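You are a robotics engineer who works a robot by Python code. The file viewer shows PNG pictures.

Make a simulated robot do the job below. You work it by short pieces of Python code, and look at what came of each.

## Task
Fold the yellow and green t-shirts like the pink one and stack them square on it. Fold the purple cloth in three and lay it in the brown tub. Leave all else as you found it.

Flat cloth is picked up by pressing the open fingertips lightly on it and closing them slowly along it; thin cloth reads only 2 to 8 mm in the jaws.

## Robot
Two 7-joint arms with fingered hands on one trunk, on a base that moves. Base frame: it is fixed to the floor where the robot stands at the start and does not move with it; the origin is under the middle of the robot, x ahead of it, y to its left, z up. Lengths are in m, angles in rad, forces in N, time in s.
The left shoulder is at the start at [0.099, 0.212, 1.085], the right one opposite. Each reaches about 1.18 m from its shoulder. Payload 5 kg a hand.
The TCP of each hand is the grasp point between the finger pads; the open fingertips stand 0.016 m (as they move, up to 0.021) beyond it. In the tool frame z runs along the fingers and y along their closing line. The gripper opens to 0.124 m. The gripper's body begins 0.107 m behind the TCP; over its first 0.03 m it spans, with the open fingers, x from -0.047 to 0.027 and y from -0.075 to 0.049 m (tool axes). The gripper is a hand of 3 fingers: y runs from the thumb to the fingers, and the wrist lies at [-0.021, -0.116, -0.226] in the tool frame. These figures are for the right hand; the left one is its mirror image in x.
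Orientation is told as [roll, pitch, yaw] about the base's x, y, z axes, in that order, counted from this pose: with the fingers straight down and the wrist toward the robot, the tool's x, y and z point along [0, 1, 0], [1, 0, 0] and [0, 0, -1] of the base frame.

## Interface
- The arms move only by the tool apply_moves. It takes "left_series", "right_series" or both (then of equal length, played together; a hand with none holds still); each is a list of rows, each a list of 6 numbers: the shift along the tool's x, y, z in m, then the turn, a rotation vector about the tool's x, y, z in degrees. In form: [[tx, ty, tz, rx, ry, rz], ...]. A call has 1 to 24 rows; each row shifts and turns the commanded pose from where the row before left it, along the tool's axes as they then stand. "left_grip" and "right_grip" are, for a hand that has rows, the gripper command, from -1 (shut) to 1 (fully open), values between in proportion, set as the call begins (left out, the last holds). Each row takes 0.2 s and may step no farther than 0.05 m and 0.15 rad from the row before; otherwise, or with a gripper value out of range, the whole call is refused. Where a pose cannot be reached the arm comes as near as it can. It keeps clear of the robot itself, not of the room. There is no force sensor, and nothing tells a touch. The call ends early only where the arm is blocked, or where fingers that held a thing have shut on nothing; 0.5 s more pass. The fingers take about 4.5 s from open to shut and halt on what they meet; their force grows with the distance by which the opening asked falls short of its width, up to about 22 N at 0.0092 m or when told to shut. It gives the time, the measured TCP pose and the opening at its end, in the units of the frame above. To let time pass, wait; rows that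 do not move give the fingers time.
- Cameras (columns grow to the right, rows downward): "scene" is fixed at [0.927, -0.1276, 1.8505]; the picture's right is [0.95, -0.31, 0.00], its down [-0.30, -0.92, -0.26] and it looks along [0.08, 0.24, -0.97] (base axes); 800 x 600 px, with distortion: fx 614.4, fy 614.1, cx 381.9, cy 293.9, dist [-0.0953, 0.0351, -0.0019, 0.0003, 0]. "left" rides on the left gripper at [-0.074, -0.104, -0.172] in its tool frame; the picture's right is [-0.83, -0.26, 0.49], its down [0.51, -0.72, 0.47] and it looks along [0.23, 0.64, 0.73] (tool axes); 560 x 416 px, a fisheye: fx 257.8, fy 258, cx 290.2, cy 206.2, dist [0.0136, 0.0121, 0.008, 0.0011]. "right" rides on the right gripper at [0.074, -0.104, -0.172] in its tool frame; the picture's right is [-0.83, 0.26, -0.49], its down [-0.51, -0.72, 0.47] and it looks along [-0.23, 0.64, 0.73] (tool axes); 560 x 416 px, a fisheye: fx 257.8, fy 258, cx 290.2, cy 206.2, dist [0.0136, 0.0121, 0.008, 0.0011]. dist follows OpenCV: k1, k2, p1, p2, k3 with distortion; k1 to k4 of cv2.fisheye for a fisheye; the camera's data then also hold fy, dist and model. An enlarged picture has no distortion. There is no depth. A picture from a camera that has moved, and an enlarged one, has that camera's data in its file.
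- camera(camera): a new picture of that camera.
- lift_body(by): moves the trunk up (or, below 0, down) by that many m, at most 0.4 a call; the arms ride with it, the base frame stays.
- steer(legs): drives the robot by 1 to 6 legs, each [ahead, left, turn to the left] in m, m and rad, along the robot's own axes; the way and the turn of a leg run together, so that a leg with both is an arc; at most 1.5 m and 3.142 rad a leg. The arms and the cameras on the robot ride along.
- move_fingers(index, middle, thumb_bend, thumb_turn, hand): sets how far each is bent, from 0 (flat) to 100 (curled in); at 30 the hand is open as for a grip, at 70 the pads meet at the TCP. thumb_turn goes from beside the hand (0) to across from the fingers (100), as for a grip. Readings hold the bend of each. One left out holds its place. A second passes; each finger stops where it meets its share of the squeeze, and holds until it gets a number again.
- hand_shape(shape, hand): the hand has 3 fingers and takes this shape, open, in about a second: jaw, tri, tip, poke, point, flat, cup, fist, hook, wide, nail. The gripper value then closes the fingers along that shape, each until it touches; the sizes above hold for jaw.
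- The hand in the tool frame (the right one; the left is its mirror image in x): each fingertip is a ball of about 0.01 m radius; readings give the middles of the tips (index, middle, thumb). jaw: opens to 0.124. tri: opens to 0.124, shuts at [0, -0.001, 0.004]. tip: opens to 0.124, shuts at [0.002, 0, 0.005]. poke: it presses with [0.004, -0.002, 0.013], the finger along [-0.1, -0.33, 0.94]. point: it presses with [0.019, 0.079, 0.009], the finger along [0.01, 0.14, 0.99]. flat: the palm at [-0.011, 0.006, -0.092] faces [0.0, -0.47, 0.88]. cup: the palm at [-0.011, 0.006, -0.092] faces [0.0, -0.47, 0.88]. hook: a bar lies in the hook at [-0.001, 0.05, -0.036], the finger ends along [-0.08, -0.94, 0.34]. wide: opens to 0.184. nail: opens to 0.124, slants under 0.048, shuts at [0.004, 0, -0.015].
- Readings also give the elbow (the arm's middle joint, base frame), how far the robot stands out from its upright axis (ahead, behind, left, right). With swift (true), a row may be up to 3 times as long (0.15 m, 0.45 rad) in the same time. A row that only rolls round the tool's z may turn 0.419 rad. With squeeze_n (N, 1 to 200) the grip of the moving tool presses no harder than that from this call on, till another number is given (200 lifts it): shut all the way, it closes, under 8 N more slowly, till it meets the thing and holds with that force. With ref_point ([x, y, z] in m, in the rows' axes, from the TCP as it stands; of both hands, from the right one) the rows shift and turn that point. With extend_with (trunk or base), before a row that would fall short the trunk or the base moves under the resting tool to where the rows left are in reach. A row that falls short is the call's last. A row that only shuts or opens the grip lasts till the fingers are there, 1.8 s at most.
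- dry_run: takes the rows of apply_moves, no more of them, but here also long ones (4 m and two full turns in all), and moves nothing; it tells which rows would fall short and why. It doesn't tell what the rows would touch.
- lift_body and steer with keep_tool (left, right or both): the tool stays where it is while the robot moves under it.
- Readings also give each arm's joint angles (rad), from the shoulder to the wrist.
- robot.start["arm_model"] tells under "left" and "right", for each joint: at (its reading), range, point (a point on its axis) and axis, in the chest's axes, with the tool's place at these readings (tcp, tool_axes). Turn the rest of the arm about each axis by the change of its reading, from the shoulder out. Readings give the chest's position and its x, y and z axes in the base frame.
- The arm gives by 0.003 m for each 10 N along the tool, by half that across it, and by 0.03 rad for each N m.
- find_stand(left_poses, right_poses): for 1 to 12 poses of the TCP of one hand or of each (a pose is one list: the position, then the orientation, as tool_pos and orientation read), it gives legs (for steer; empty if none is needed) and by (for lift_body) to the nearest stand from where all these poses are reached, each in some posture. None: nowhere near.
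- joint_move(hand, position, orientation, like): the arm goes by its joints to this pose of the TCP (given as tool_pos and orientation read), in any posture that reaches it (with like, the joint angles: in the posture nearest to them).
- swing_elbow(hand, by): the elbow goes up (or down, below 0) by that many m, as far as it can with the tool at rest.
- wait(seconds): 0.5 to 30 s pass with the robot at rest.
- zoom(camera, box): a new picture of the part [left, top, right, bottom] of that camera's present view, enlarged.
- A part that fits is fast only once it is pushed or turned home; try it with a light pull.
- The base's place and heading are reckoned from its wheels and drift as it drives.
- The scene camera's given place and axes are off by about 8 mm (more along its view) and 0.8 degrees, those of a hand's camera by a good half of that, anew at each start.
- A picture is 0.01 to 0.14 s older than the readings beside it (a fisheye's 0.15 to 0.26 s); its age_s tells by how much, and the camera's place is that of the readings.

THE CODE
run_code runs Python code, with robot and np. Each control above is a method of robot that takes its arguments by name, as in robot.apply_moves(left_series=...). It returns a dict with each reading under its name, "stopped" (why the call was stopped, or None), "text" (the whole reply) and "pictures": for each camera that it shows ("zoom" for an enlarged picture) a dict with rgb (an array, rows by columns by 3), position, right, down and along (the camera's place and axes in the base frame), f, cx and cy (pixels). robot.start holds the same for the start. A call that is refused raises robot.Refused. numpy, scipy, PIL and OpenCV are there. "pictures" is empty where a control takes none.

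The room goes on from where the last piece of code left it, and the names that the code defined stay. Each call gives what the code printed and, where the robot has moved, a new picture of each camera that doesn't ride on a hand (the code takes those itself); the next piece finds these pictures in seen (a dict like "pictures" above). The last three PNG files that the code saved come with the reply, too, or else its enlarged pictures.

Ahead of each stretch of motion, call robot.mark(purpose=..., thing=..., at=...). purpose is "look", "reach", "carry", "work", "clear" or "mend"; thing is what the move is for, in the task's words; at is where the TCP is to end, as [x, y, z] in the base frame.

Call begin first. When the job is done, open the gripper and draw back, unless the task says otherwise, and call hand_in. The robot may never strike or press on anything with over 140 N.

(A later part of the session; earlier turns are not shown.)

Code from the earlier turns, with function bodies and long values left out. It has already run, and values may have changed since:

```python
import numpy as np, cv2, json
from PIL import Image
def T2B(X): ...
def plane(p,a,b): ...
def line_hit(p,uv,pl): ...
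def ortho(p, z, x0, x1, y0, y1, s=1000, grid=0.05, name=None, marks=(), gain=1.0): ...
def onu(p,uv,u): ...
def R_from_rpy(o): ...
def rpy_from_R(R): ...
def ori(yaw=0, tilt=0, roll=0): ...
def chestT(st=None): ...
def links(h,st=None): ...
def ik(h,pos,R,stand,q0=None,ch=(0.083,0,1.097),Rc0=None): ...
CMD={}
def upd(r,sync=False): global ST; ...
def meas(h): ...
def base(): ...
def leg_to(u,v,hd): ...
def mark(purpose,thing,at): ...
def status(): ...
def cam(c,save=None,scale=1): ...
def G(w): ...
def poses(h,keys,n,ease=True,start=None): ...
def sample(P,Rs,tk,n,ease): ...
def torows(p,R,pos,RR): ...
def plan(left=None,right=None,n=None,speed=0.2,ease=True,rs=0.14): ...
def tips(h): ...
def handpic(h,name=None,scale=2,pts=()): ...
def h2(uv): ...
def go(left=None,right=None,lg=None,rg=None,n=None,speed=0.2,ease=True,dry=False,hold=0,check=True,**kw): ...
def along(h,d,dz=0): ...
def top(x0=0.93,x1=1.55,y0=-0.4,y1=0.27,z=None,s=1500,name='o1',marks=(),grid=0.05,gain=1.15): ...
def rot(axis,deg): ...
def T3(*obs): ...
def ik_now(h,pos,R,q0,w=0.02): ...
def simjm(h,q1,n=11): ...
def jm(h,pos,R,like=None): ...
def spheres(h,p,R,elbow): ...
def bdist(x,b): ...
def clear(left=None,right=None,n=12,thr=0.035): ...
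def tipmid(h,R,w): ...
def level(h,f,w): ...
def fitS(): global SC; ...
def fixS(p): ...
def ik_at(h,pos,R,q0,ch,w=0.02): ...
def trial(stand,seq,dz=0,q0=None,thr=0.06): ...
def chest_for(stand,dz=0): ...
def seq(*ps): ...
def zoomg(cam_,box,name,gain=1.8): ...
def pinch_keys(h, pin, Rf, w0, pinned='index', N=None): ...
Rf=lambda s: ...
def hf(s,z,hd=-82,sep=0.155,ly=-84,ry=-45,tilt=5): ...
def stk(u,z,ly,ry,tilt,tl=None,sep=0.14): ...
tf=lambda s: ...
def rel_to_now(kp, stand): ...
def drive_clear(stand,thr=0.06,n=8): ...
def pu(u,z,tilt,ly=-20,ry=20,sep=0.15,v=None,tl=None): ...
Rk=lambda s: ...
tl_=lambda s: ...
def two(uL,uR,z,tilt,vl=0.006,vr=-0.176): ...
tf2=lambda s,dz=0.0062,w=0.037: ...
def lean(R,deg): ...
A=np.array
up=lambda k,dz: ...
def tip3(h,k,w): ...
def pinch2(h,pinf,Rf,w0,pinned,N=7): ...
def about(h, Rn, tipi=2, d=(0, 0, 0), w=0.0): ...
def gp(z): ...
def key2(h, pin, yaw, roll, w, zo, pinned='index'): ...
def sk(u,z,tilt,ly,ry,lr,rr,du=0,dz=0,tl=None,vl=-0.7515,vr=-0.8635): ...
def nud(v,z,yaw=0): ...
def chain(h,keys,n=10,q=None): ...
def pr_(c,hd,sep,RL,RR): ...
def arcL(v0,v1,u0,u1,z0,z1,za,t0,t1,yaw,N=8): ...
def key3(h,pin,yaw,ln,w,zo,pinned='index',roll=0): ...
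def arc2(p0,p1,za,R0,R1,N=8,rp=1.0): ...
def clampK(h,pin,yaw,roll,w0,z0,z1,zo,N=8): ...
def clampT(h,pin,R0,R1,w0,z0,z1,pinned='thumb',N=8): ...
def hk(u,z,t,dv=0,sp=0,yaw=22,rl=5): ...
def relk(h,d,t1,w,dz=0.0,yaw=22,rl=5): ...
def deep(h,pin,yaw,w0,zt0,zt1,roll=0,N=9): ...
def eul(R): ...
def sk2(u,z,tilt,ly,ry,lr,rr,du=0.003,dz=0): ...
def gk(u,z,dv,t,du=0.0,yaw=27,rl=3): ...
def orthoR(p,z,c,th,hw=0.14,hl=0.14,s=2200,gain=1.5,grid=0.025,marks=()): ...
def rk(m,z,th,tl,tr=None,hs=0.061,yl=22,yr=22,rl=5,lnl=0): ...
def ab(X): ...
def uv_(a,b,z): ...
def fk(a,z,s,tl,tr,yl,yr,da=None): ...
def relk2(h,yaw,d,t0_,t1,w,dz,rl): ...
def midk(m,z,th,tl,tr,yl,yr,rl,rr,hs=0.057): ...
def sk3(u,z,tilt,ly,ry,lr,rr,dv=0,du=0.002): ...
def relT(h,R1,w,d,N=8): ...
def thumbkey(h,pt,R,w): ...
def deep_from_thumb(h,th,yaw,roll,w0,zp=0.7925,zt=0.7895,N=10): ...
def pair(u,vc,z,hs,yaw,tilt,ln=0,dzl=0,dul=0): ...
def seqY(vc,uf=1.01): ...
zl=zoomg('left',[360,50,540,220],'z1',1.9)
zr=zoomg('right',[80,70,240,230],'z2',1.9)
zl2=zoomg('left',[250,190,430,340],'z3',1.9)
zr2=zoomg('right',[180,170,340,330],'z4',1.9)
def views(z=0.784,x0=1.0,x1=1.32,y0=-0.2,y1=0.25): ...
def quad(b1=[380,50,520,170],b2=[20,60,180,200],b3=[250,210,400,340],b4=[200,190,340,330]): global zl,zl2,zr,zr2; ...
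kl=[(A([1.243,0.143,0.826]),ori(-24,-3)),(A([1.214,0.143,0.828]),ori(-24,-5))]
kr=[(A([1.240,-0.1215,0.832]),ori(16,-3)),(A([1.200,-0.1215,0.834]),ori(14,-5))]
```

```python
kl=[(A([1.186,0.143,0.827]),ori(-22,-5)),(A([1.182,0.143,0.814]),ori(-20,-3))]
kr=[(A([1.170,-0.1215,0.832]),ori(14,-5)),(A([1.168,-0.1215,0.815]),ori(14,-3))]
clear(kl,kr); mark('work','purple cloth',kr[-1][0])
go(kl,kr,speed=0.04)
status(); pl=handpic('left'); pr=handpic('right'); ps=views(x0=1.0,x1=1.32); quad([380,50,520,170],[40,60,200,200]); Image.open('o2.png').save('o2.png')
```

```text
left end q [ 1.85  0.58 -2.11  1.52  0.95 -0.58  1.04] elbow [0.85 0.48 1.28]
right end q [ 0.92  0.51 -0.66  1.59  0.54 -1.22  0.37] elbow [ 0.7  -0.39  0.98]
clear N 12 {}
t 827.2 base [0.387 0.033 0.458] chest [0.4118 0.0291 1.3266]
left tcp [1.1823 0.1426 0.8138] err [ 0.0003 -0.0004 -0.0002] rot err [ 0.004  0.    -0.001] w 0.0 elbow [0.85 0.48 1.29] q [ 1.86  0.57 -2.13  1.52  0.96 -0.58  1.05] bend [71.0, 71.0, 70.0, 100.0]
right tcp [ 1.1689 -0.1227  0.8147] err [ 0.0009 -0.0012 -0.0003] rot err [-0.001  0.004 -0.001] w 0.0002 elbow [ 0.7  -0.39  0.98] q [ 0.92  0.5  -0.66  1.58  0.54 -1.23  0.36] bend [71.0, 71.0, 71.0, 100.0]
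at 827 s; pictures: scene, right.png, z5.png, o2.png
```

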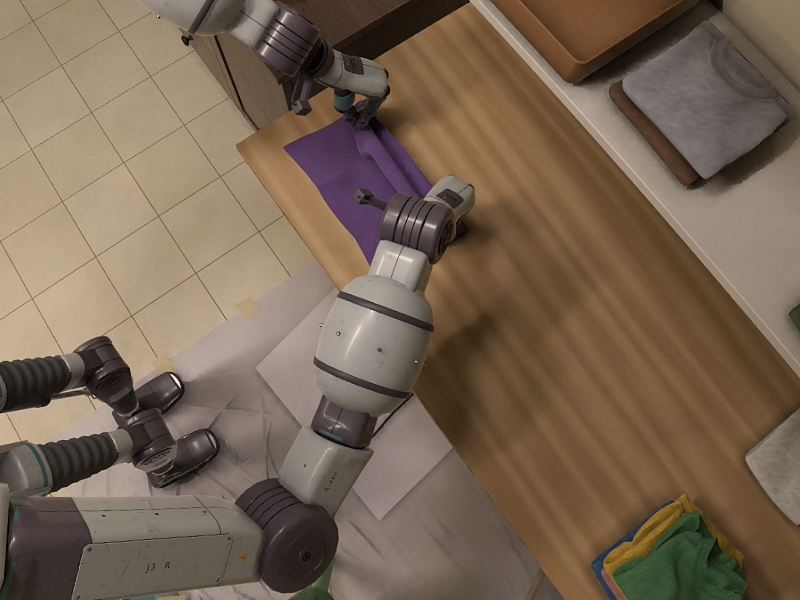

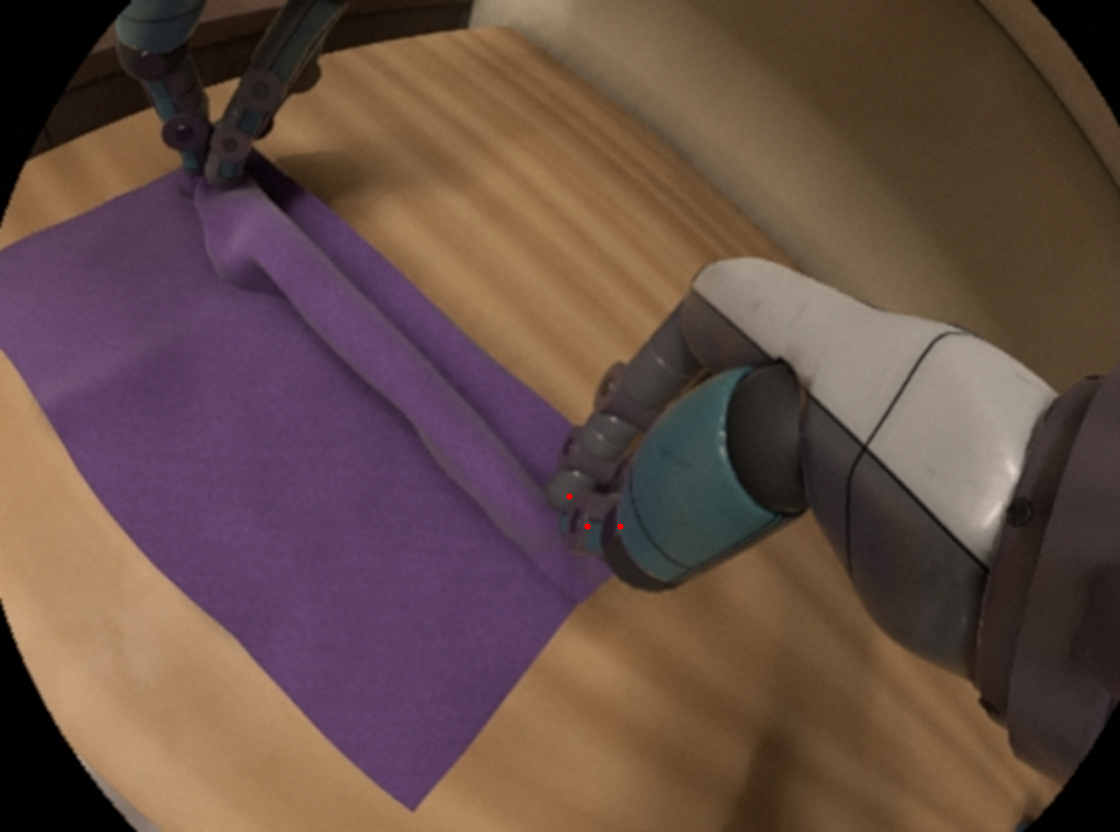

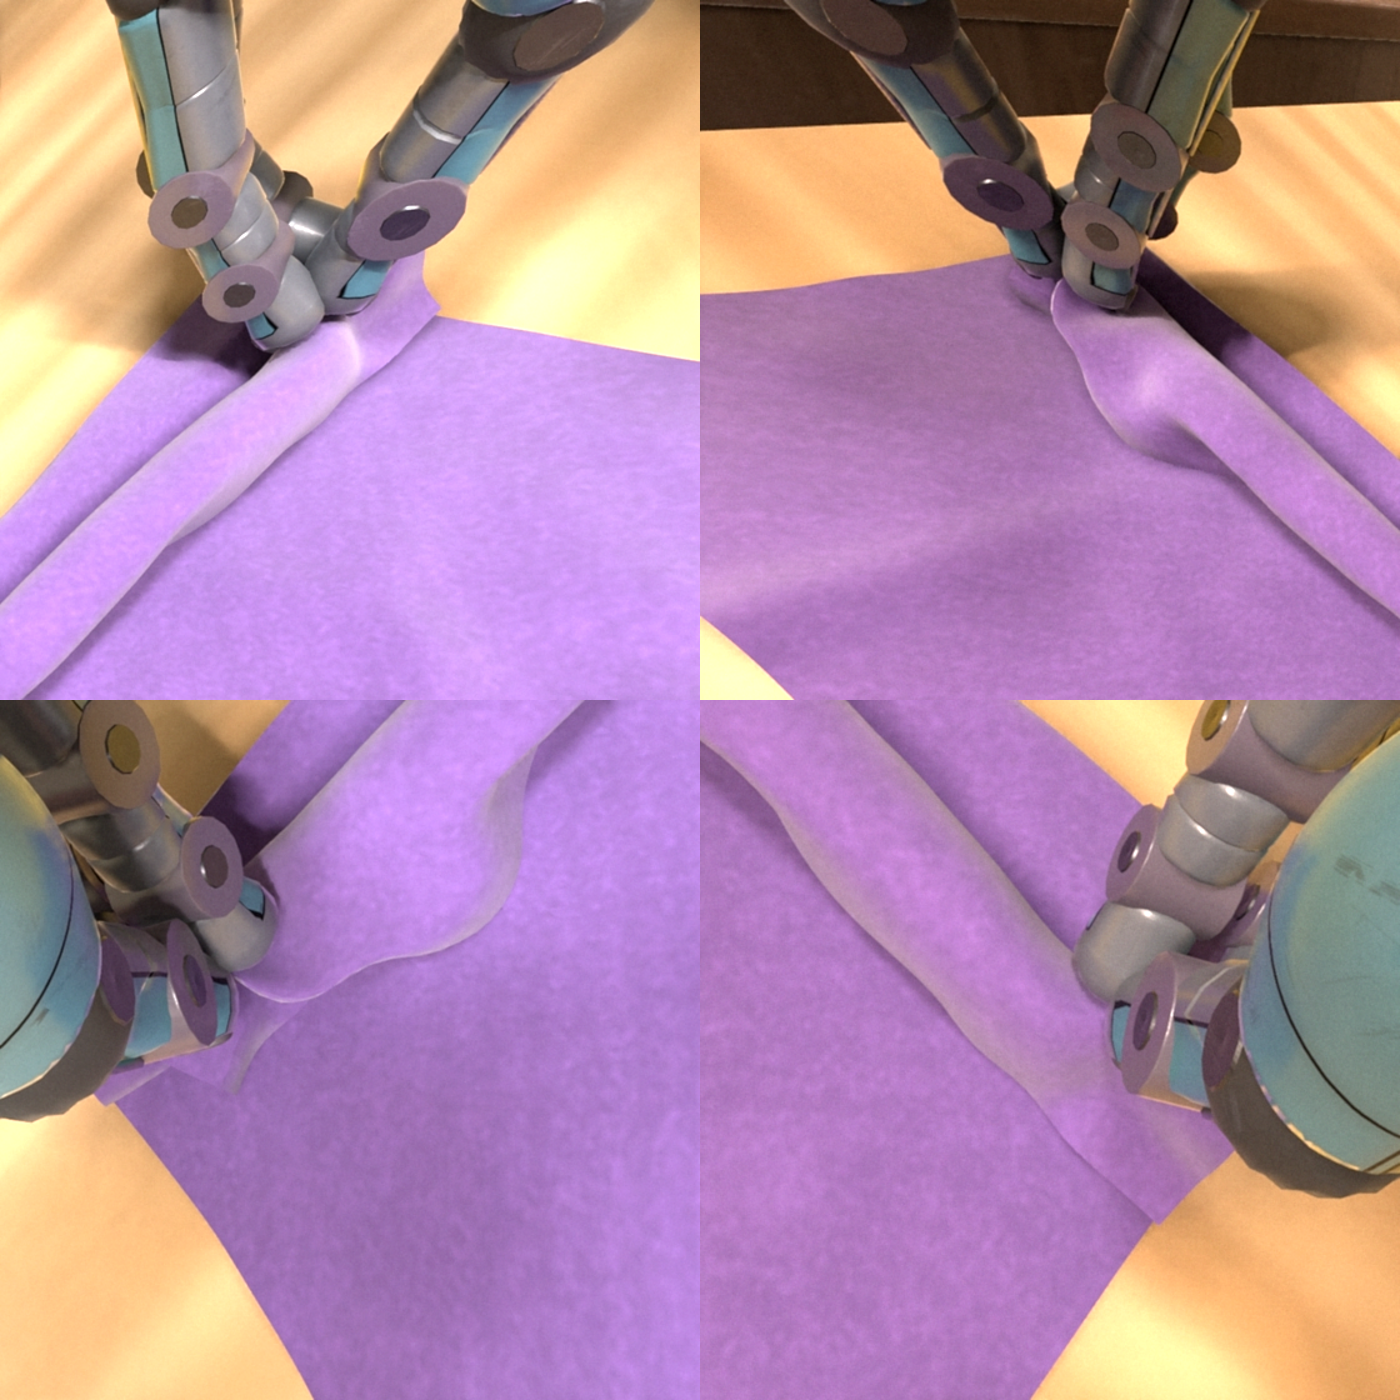

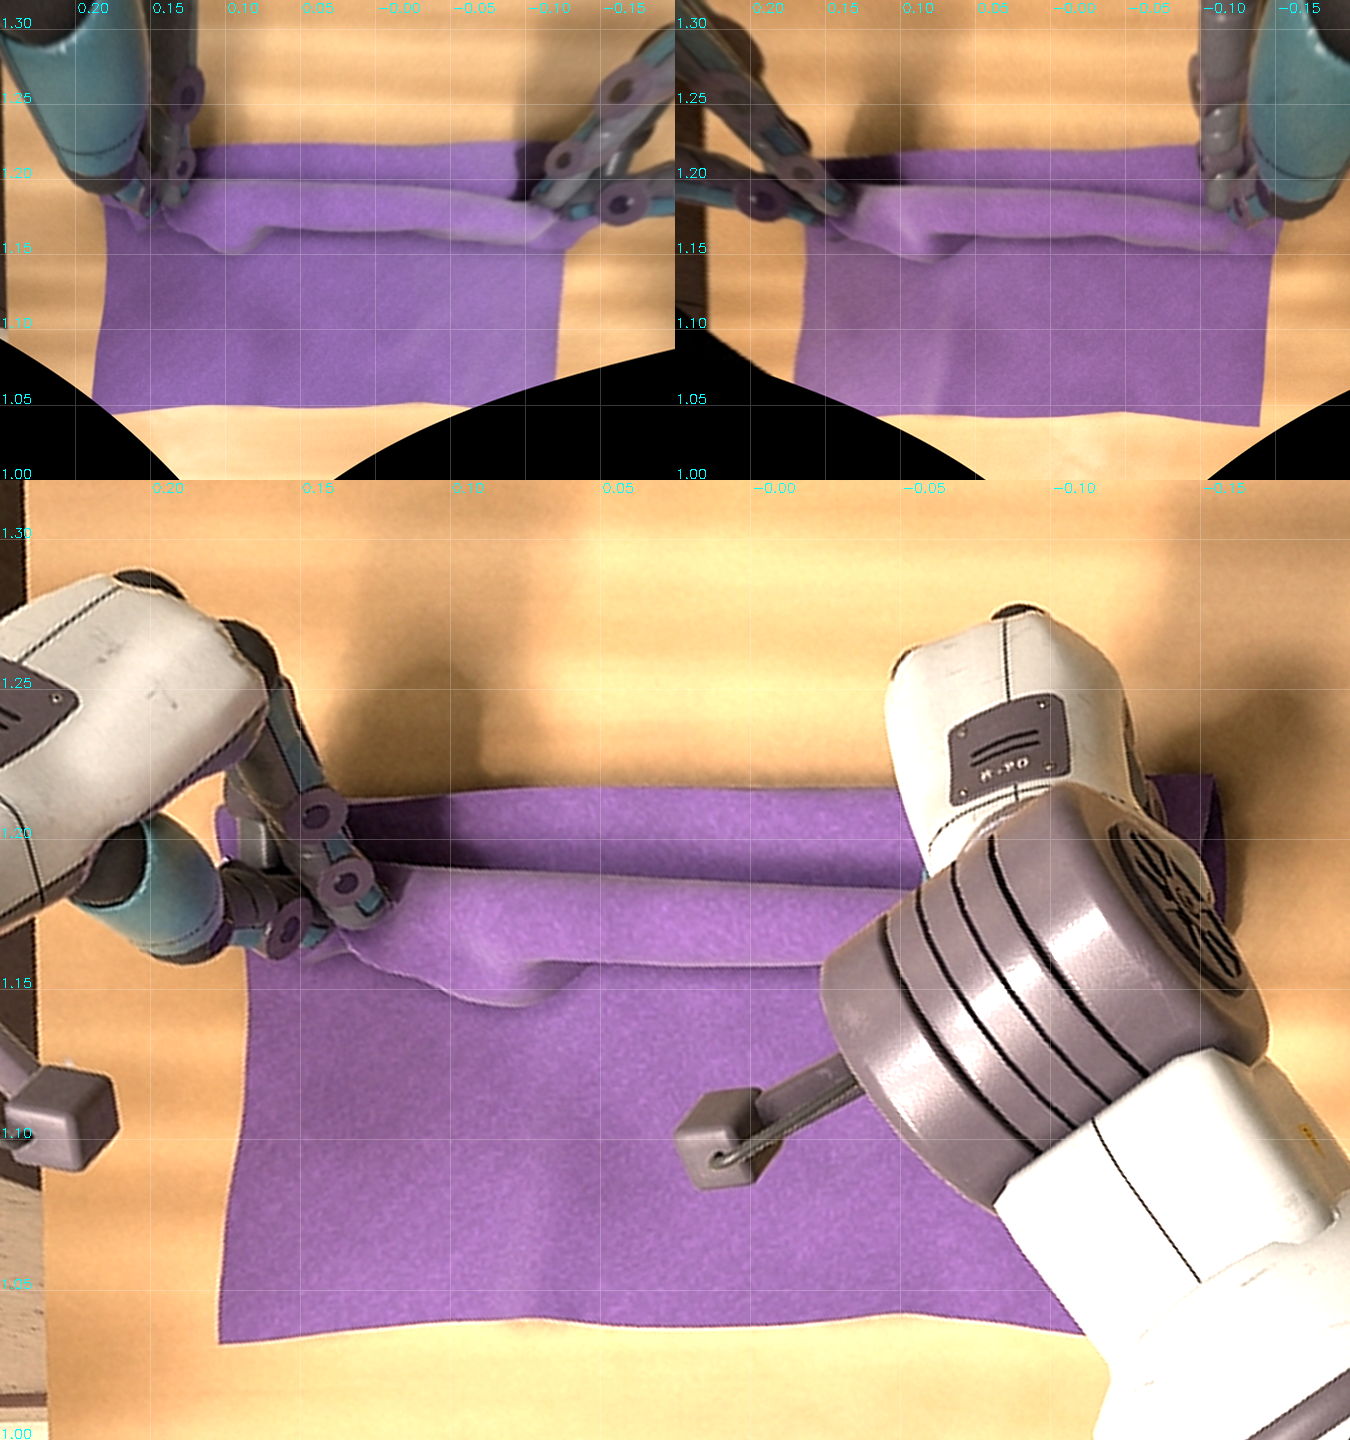

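```python
kl=[(A([1.195,0.143,0.842]),ori(-22,-2)),(A([1.240,0.143,0.845]),ori(-24,0)),(A([1.272,0.143,0.826]),ori(-24,2)),(A([1.286,0.1425,0.813]),ori(-24,2))]
kr=[(A([1.188,-0.1215,0.850]),ori(14,-2)),(A([1.245,-0.1215,0.854]),ori(16,0)),(A([1.284,-0.121,0.830]),ori(18,2)),(A([1.300,-0.121,0.814]),ori(18,2))]
clear(kl,kr); mark('mend','purple cloth',kr[-1][0])
go(kl,kr,speed=0.07)
status(); pl=handpic('left'); pr=handpic('right'); ps=views(x0=1.02,x1=1.34); quad([380,50,520,170],[40,60,200,200]); Image.open('o2.png').save('o2.png')
```

```text
left end q [ 1.83  0.45 -2.15  1.18  1.28 -0.37  0.67] elbow [0.87 0.42 1.27]
right end q [ 1.11  0.37 -0.67  1.16  0.63 -0.99  0.11] elbow [ 0.77 -0.33  1.02]
clear N 12 {}
t 830.5 base [0.387 0.033 0.458] chest [0.4119 0.029  1.3259]
left tcp [1.2862 0.1423 0.8127] err [ 0.0002 -0.0002 -0.0003] rot err [-0.002 -0.     0.001] w 0.0 elbow [0.87 0.42 1.27] q [ 1.83  0.45 -2.14  1.18  1.27 -0.37  0.67] bend [71.0, 71.0, 70.0, 100.0]
right tcp [ 1.3006 -0.1218  0.8137] err [ 0.0006 -0.0008 -0.0003] rot err [ 0.    -0.    -0.001] w 0.0002 elbow [ 0.77 -0.33  1.02] q [ 1.11  0.37 -0.67  1.16  0.63 -0.99  0.11] bend [71.0, 71.0, 71.0, 100.0]
at 831 s; pictures: scene, right.png, z5.png, o2.png
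```

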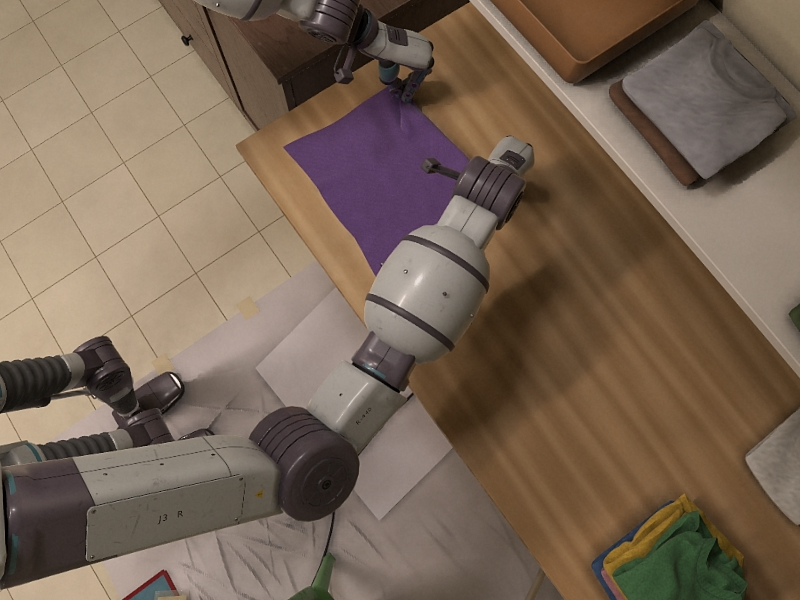

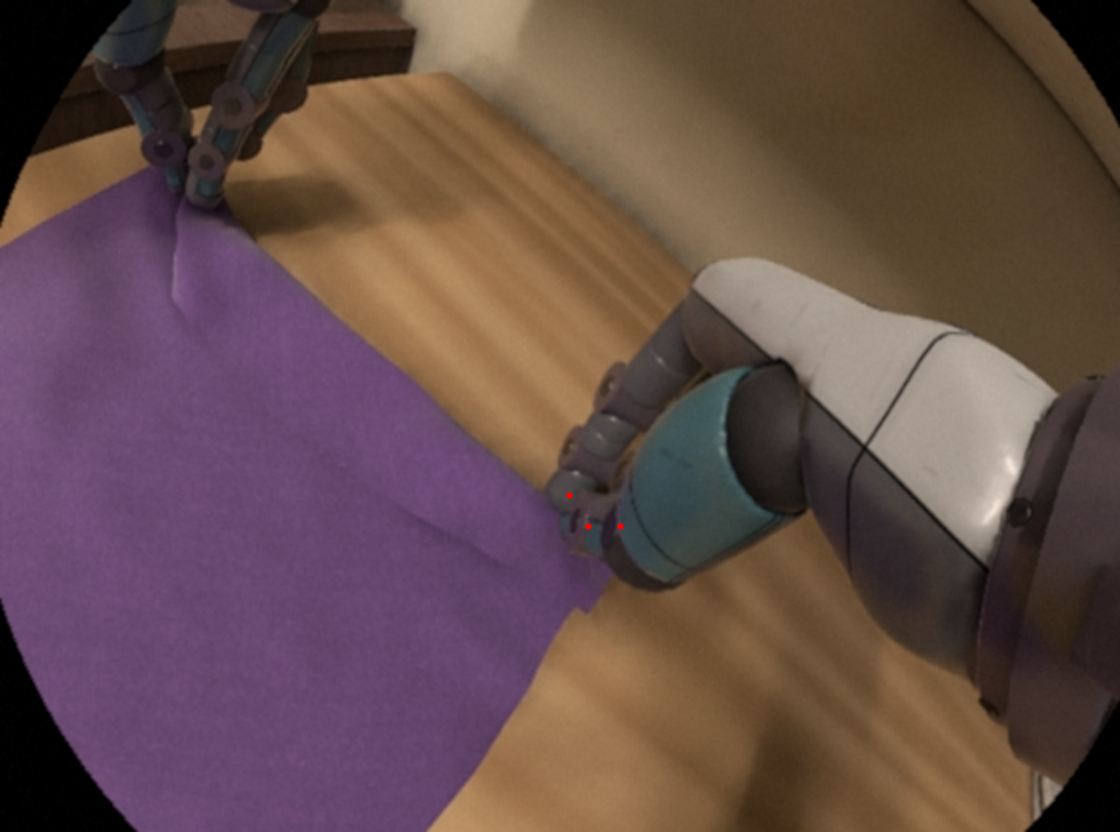

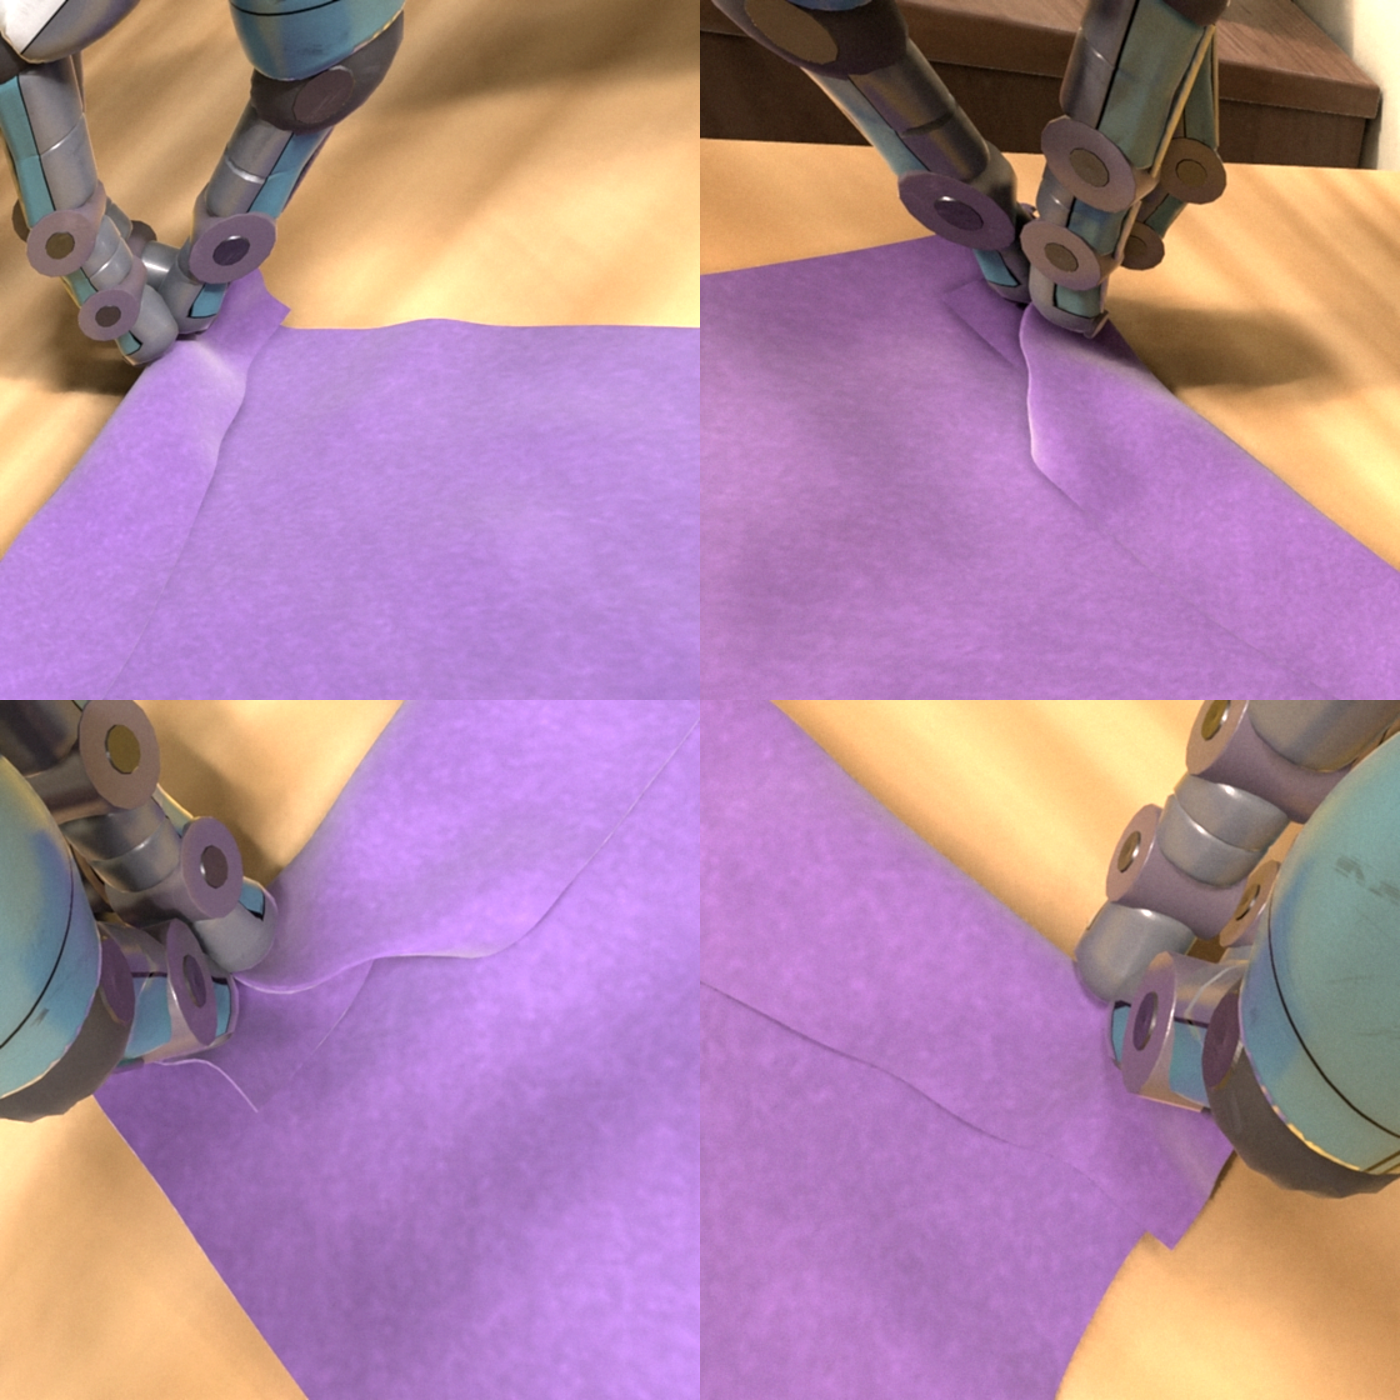

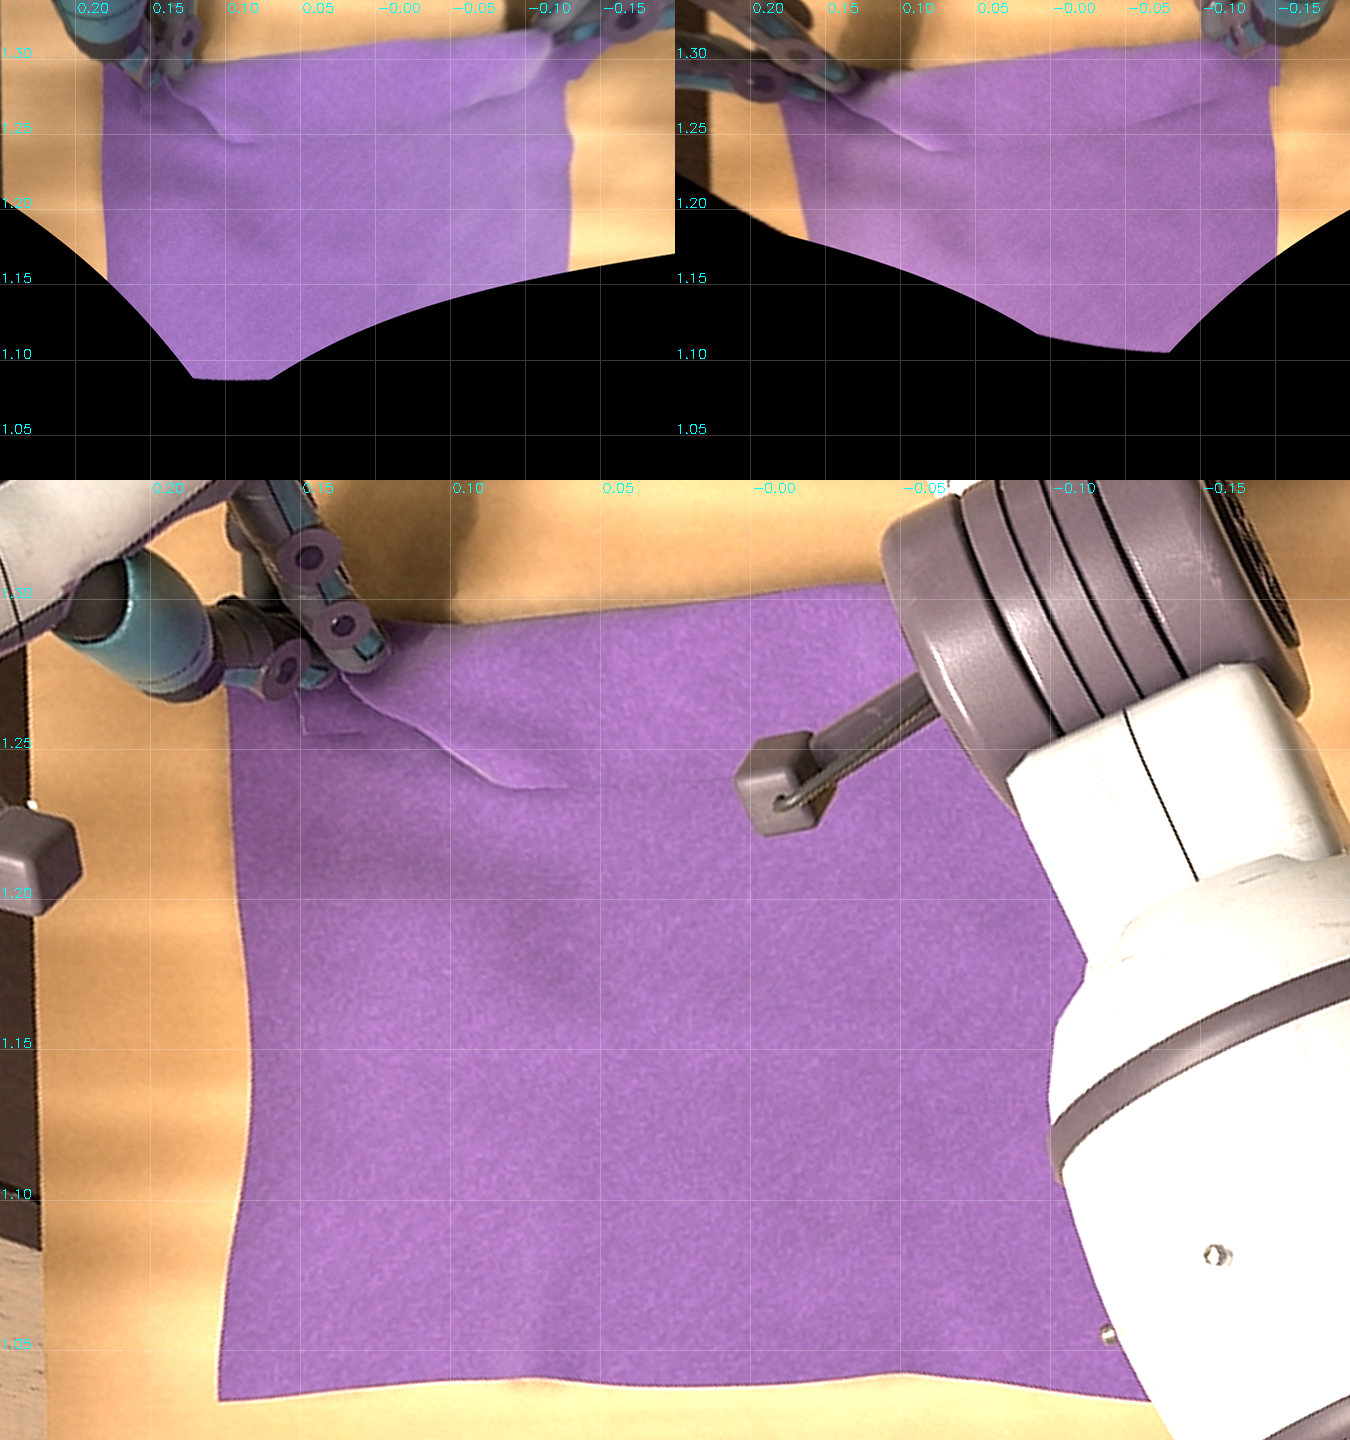

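```python
kl=[(A([1.252,0.1425,0.814]),ori(-24,0)),(A([1.246,0.143,0.826]),ori(-24,-4)),(A([1.221,0.143,0.827]),ori(-24,-8))]
kr=[(A([1.252,-0.1212,0.816]),ori(16,0)),(A([1.242,-0.1215,0.831]),ori(16,-4)),(A([1.204,-0.1215,0.833]),ori(14,-8))]
clear(kl,kr); mark('work','purple cloth',kr[-1][0])
go(kl,kr,speed=0.05)
status(); pl=handpic('left'); pr=handpic('right'); ps=views(x0=1.0,x1=1.32); quad([380,50,520,170],[40,60,200,200]); Image.open('o2.png').save('o2.png')
```

```text
left end q [ 1.9   0.49 -2.16  1.33  1.38 -0.55  0.63] elbow [0.87 0.44 1.3 ]
right end q [ 1.04  0.45 -0.68  1.44  0.6  -1.3   0.31] elbow [ 0.74 -0.37  1.  ]
clear N 12 {}
t 833.2 base [0.387 0.033 0.458] chest [0.4121 0.0288 1.3258]
left tcp [1.2211 0.143  0.8268] err [ 0.0001  0.     -0.0002] rot err [-0.002  0.001  0.003] w 0.0 elbow [0.86 0.44 1.29] q [ 1.87  0.5  -2.12  1.33  1.36 -0.58  0.62] bend [71.0, 71.0, 70.0, 100.0]
right tcp [ 1.2049 -0.1227  0.8324] err [ 0.0009 -0.0012 -0.0006] rot err [ 0.005 -0.003  0.001] w 0.0002 elbow [ 0.74 -0.37  1.  ] q [ 1.03  0.45 -0.67  1.44  0.6  -1.3   0.3 ] bend [71.0, 71.0, 71.0, 100.0]
at 833 s; pictures: scene, right.png, z5.png, o2.png
```

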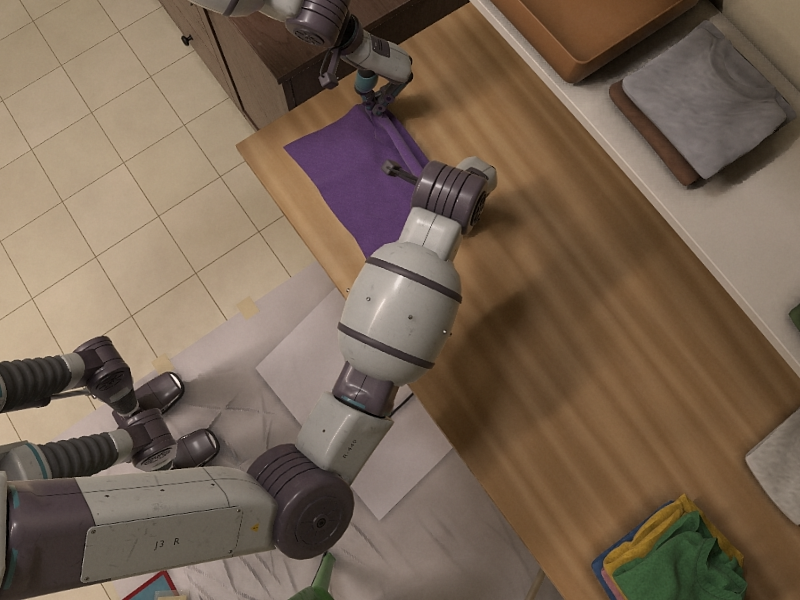

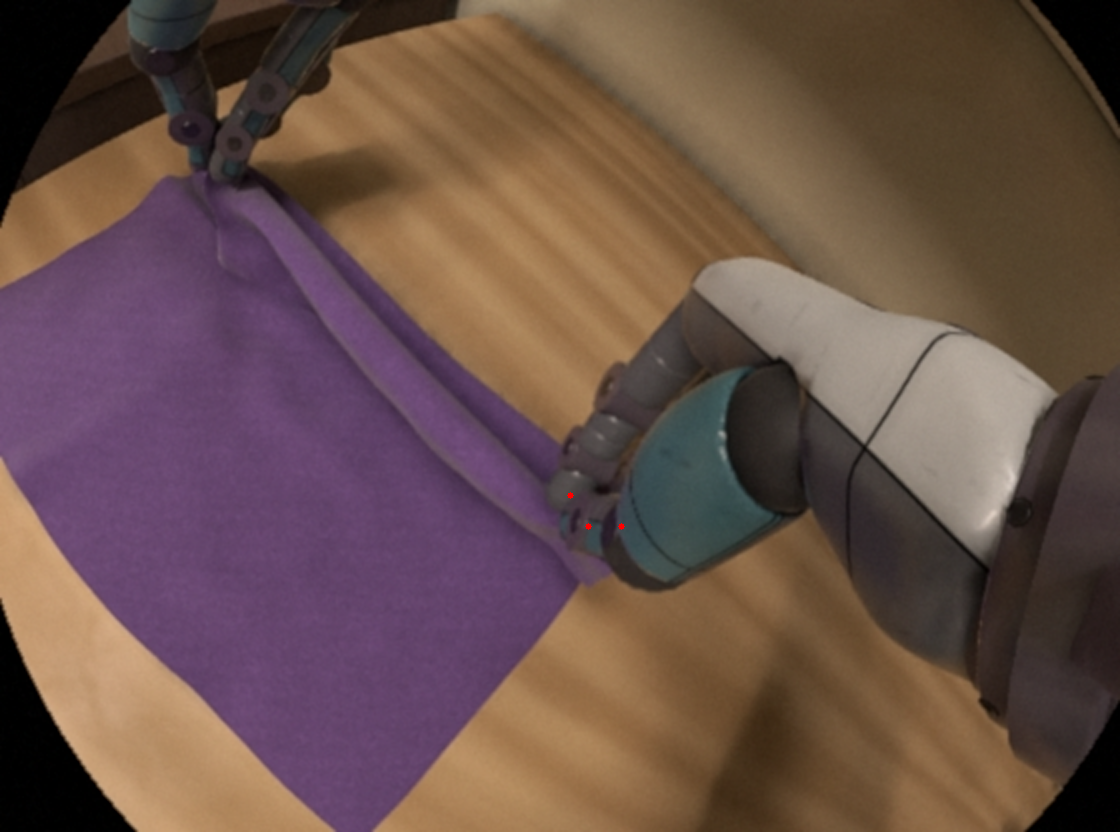

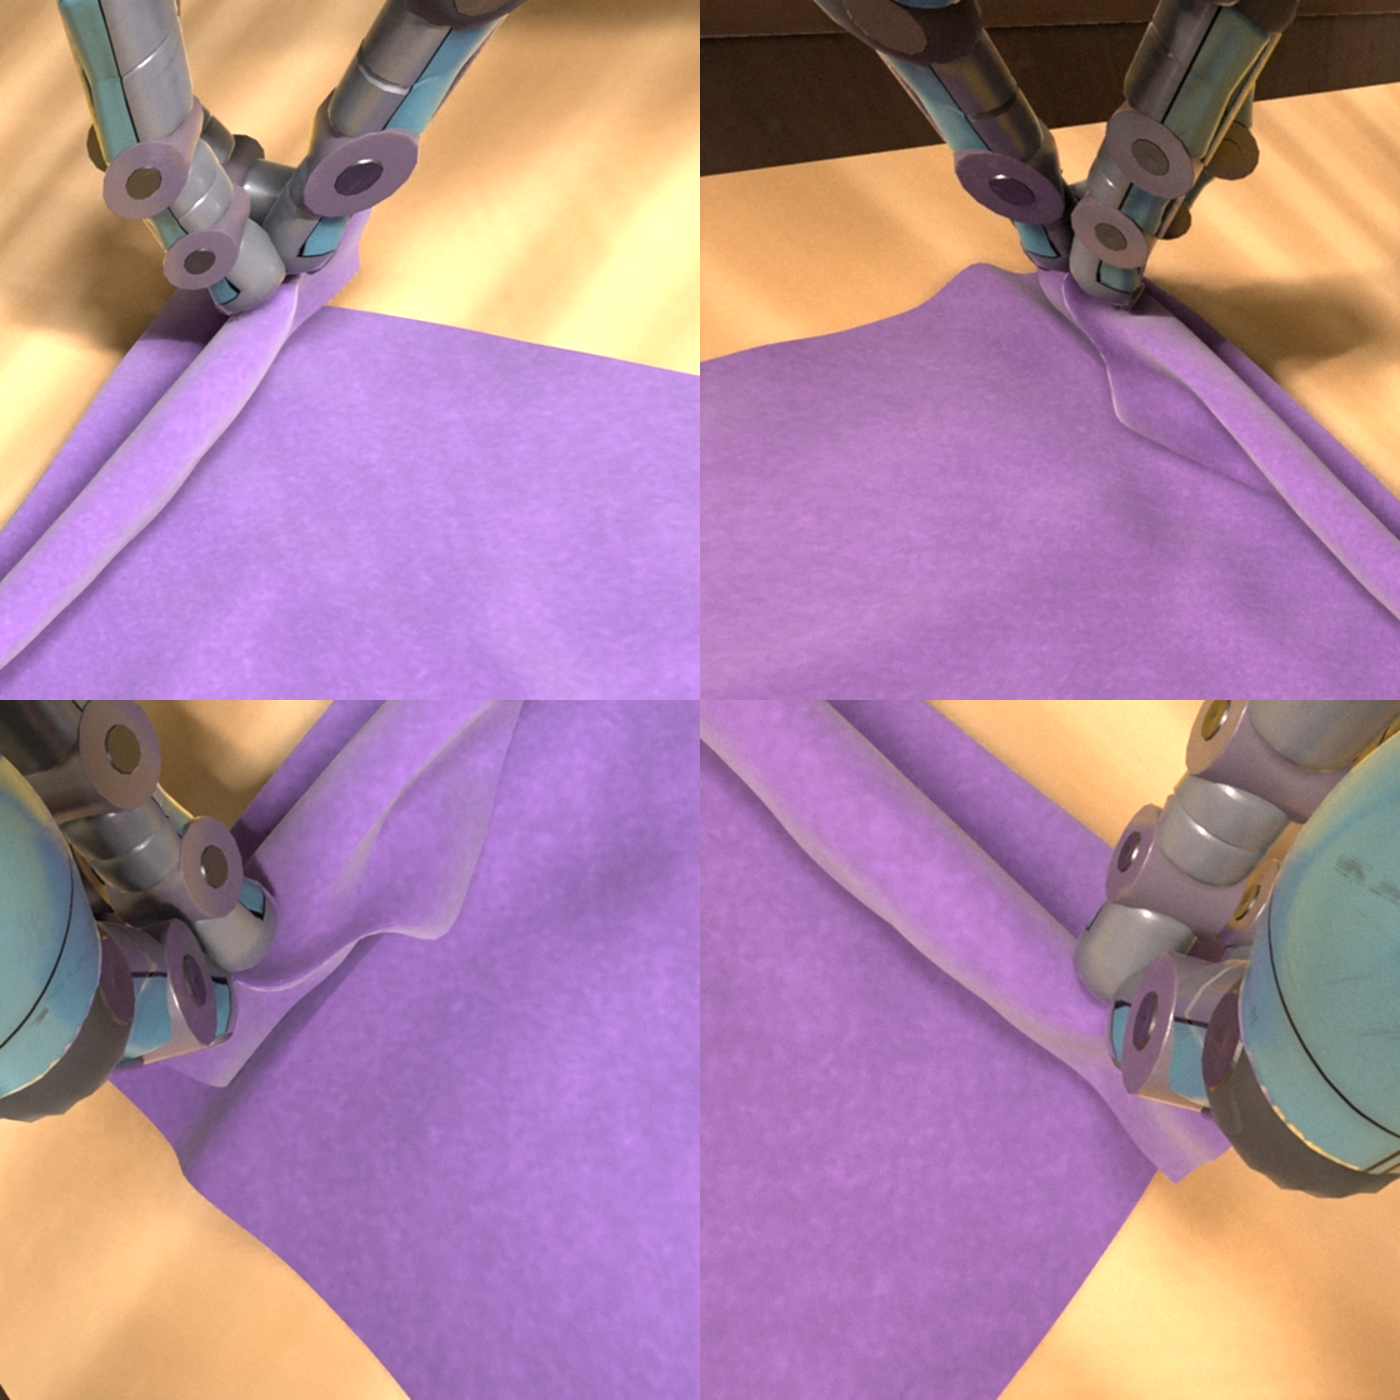

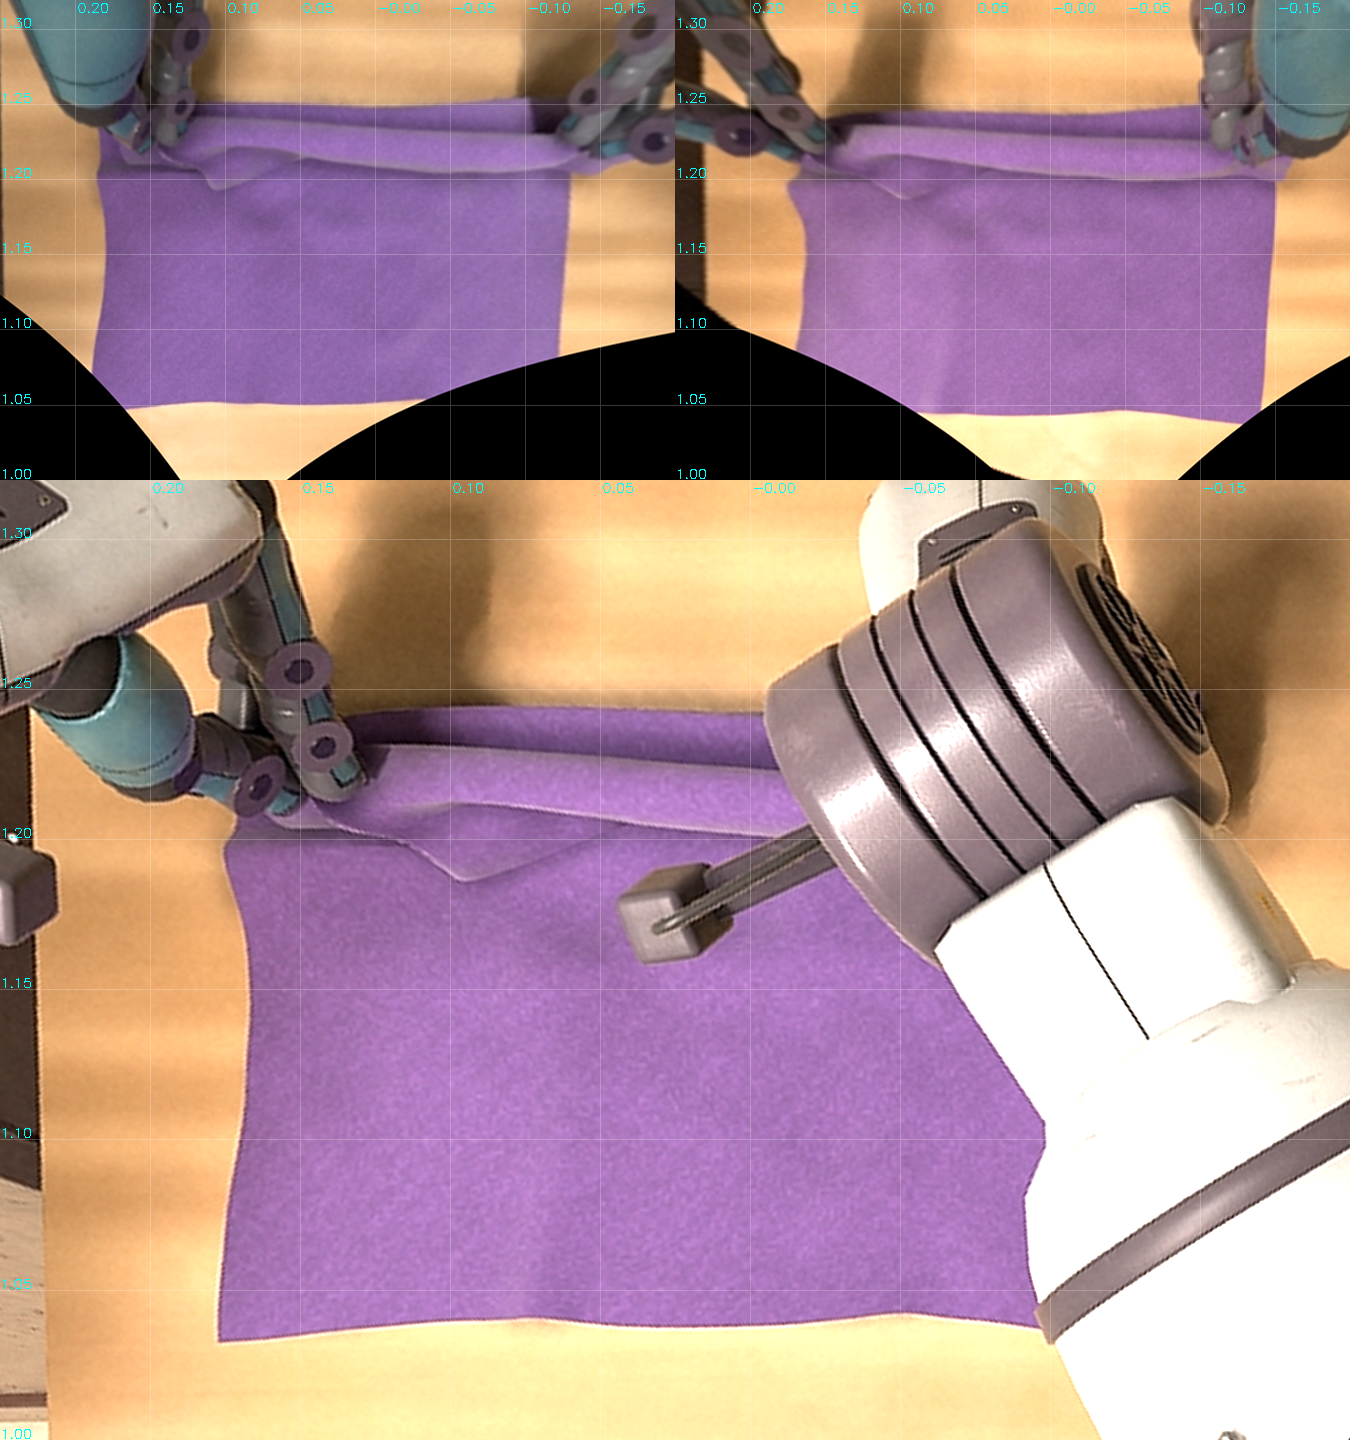

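```python
W=0.052
pL,RL=CMD['left']; pR,RR=CMD['right']
kl=[(pL+A([0.002,0,-0.002]),RL)]; kr=[(pR+A([0.002,0,-0.003]),RR)]
mark('mend','purple cloth',(1.14,-0.122,0.83))
kl2=[(A([1.215,0.146,0.852]),ori(-18,-2)),(A([1.175,0.152,0.856]),ori(-9,2)),(A([1.147,0.155,0.832]),ori(-3,3))]
kr2=[(A([1.200,-0.122,0.856]),ori(11,-2)),(A([1.165,-0.121,0.858]),ori(6,2)),(A([1.140,-0.120,0.832]),ori(3,3))]
clear(kl+kl2,kr+kr2)
go(kl,kr,G(W),G(W),n=4)
go(kl2,kr2,speed=0.08,hold=1)
status(); pl=handpic('left'); pr=handpic('right'); ps=views(z=0.782,x0=1.0,x1=1.32)
```

```text
left end q [ 1.77  0.68 -1.99  1.73  0.58 -0.89  1.52] elbow [0.82 0.52 1.26]
right end q [ 0.82  0.51 -0.63  1.76  0.31 -1.27  0.62] elbow [ 0.66 -0.4   0.96]
clear N 12 {}
t 837.5 base [0.387 0.033 0.458] chest [0.4123 0.029  1.3258]
left tcp [1.1482 0.155  0.832 ] err [ 0.0012 -0.      0.    ] rot err [-0.003 -0.    -0.001] w 0.0513 elbow [0.82 0.51 1.27] q [ 1.81  0.67 -2.04  1.73  0.58 -0.87  1.55] bend [53.0, 53.0, 53.0, 100.0]
right tcp [ 1.1407 -0.1209  0.8315] err [ 0.0007 -0.0009 -0.0005] rot err [-0.002 -0.001 -0.002] w 0.0506 elbow [ 0.66 -0.4   0.96] q [ 0.83  0.52 -0.64  1.76  0.31 -1.27  0.64] bend [53.0, 53.0, 55.0, 100.0]
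at 837 s; pictures: scene, o2.png, left.png, right.png
```

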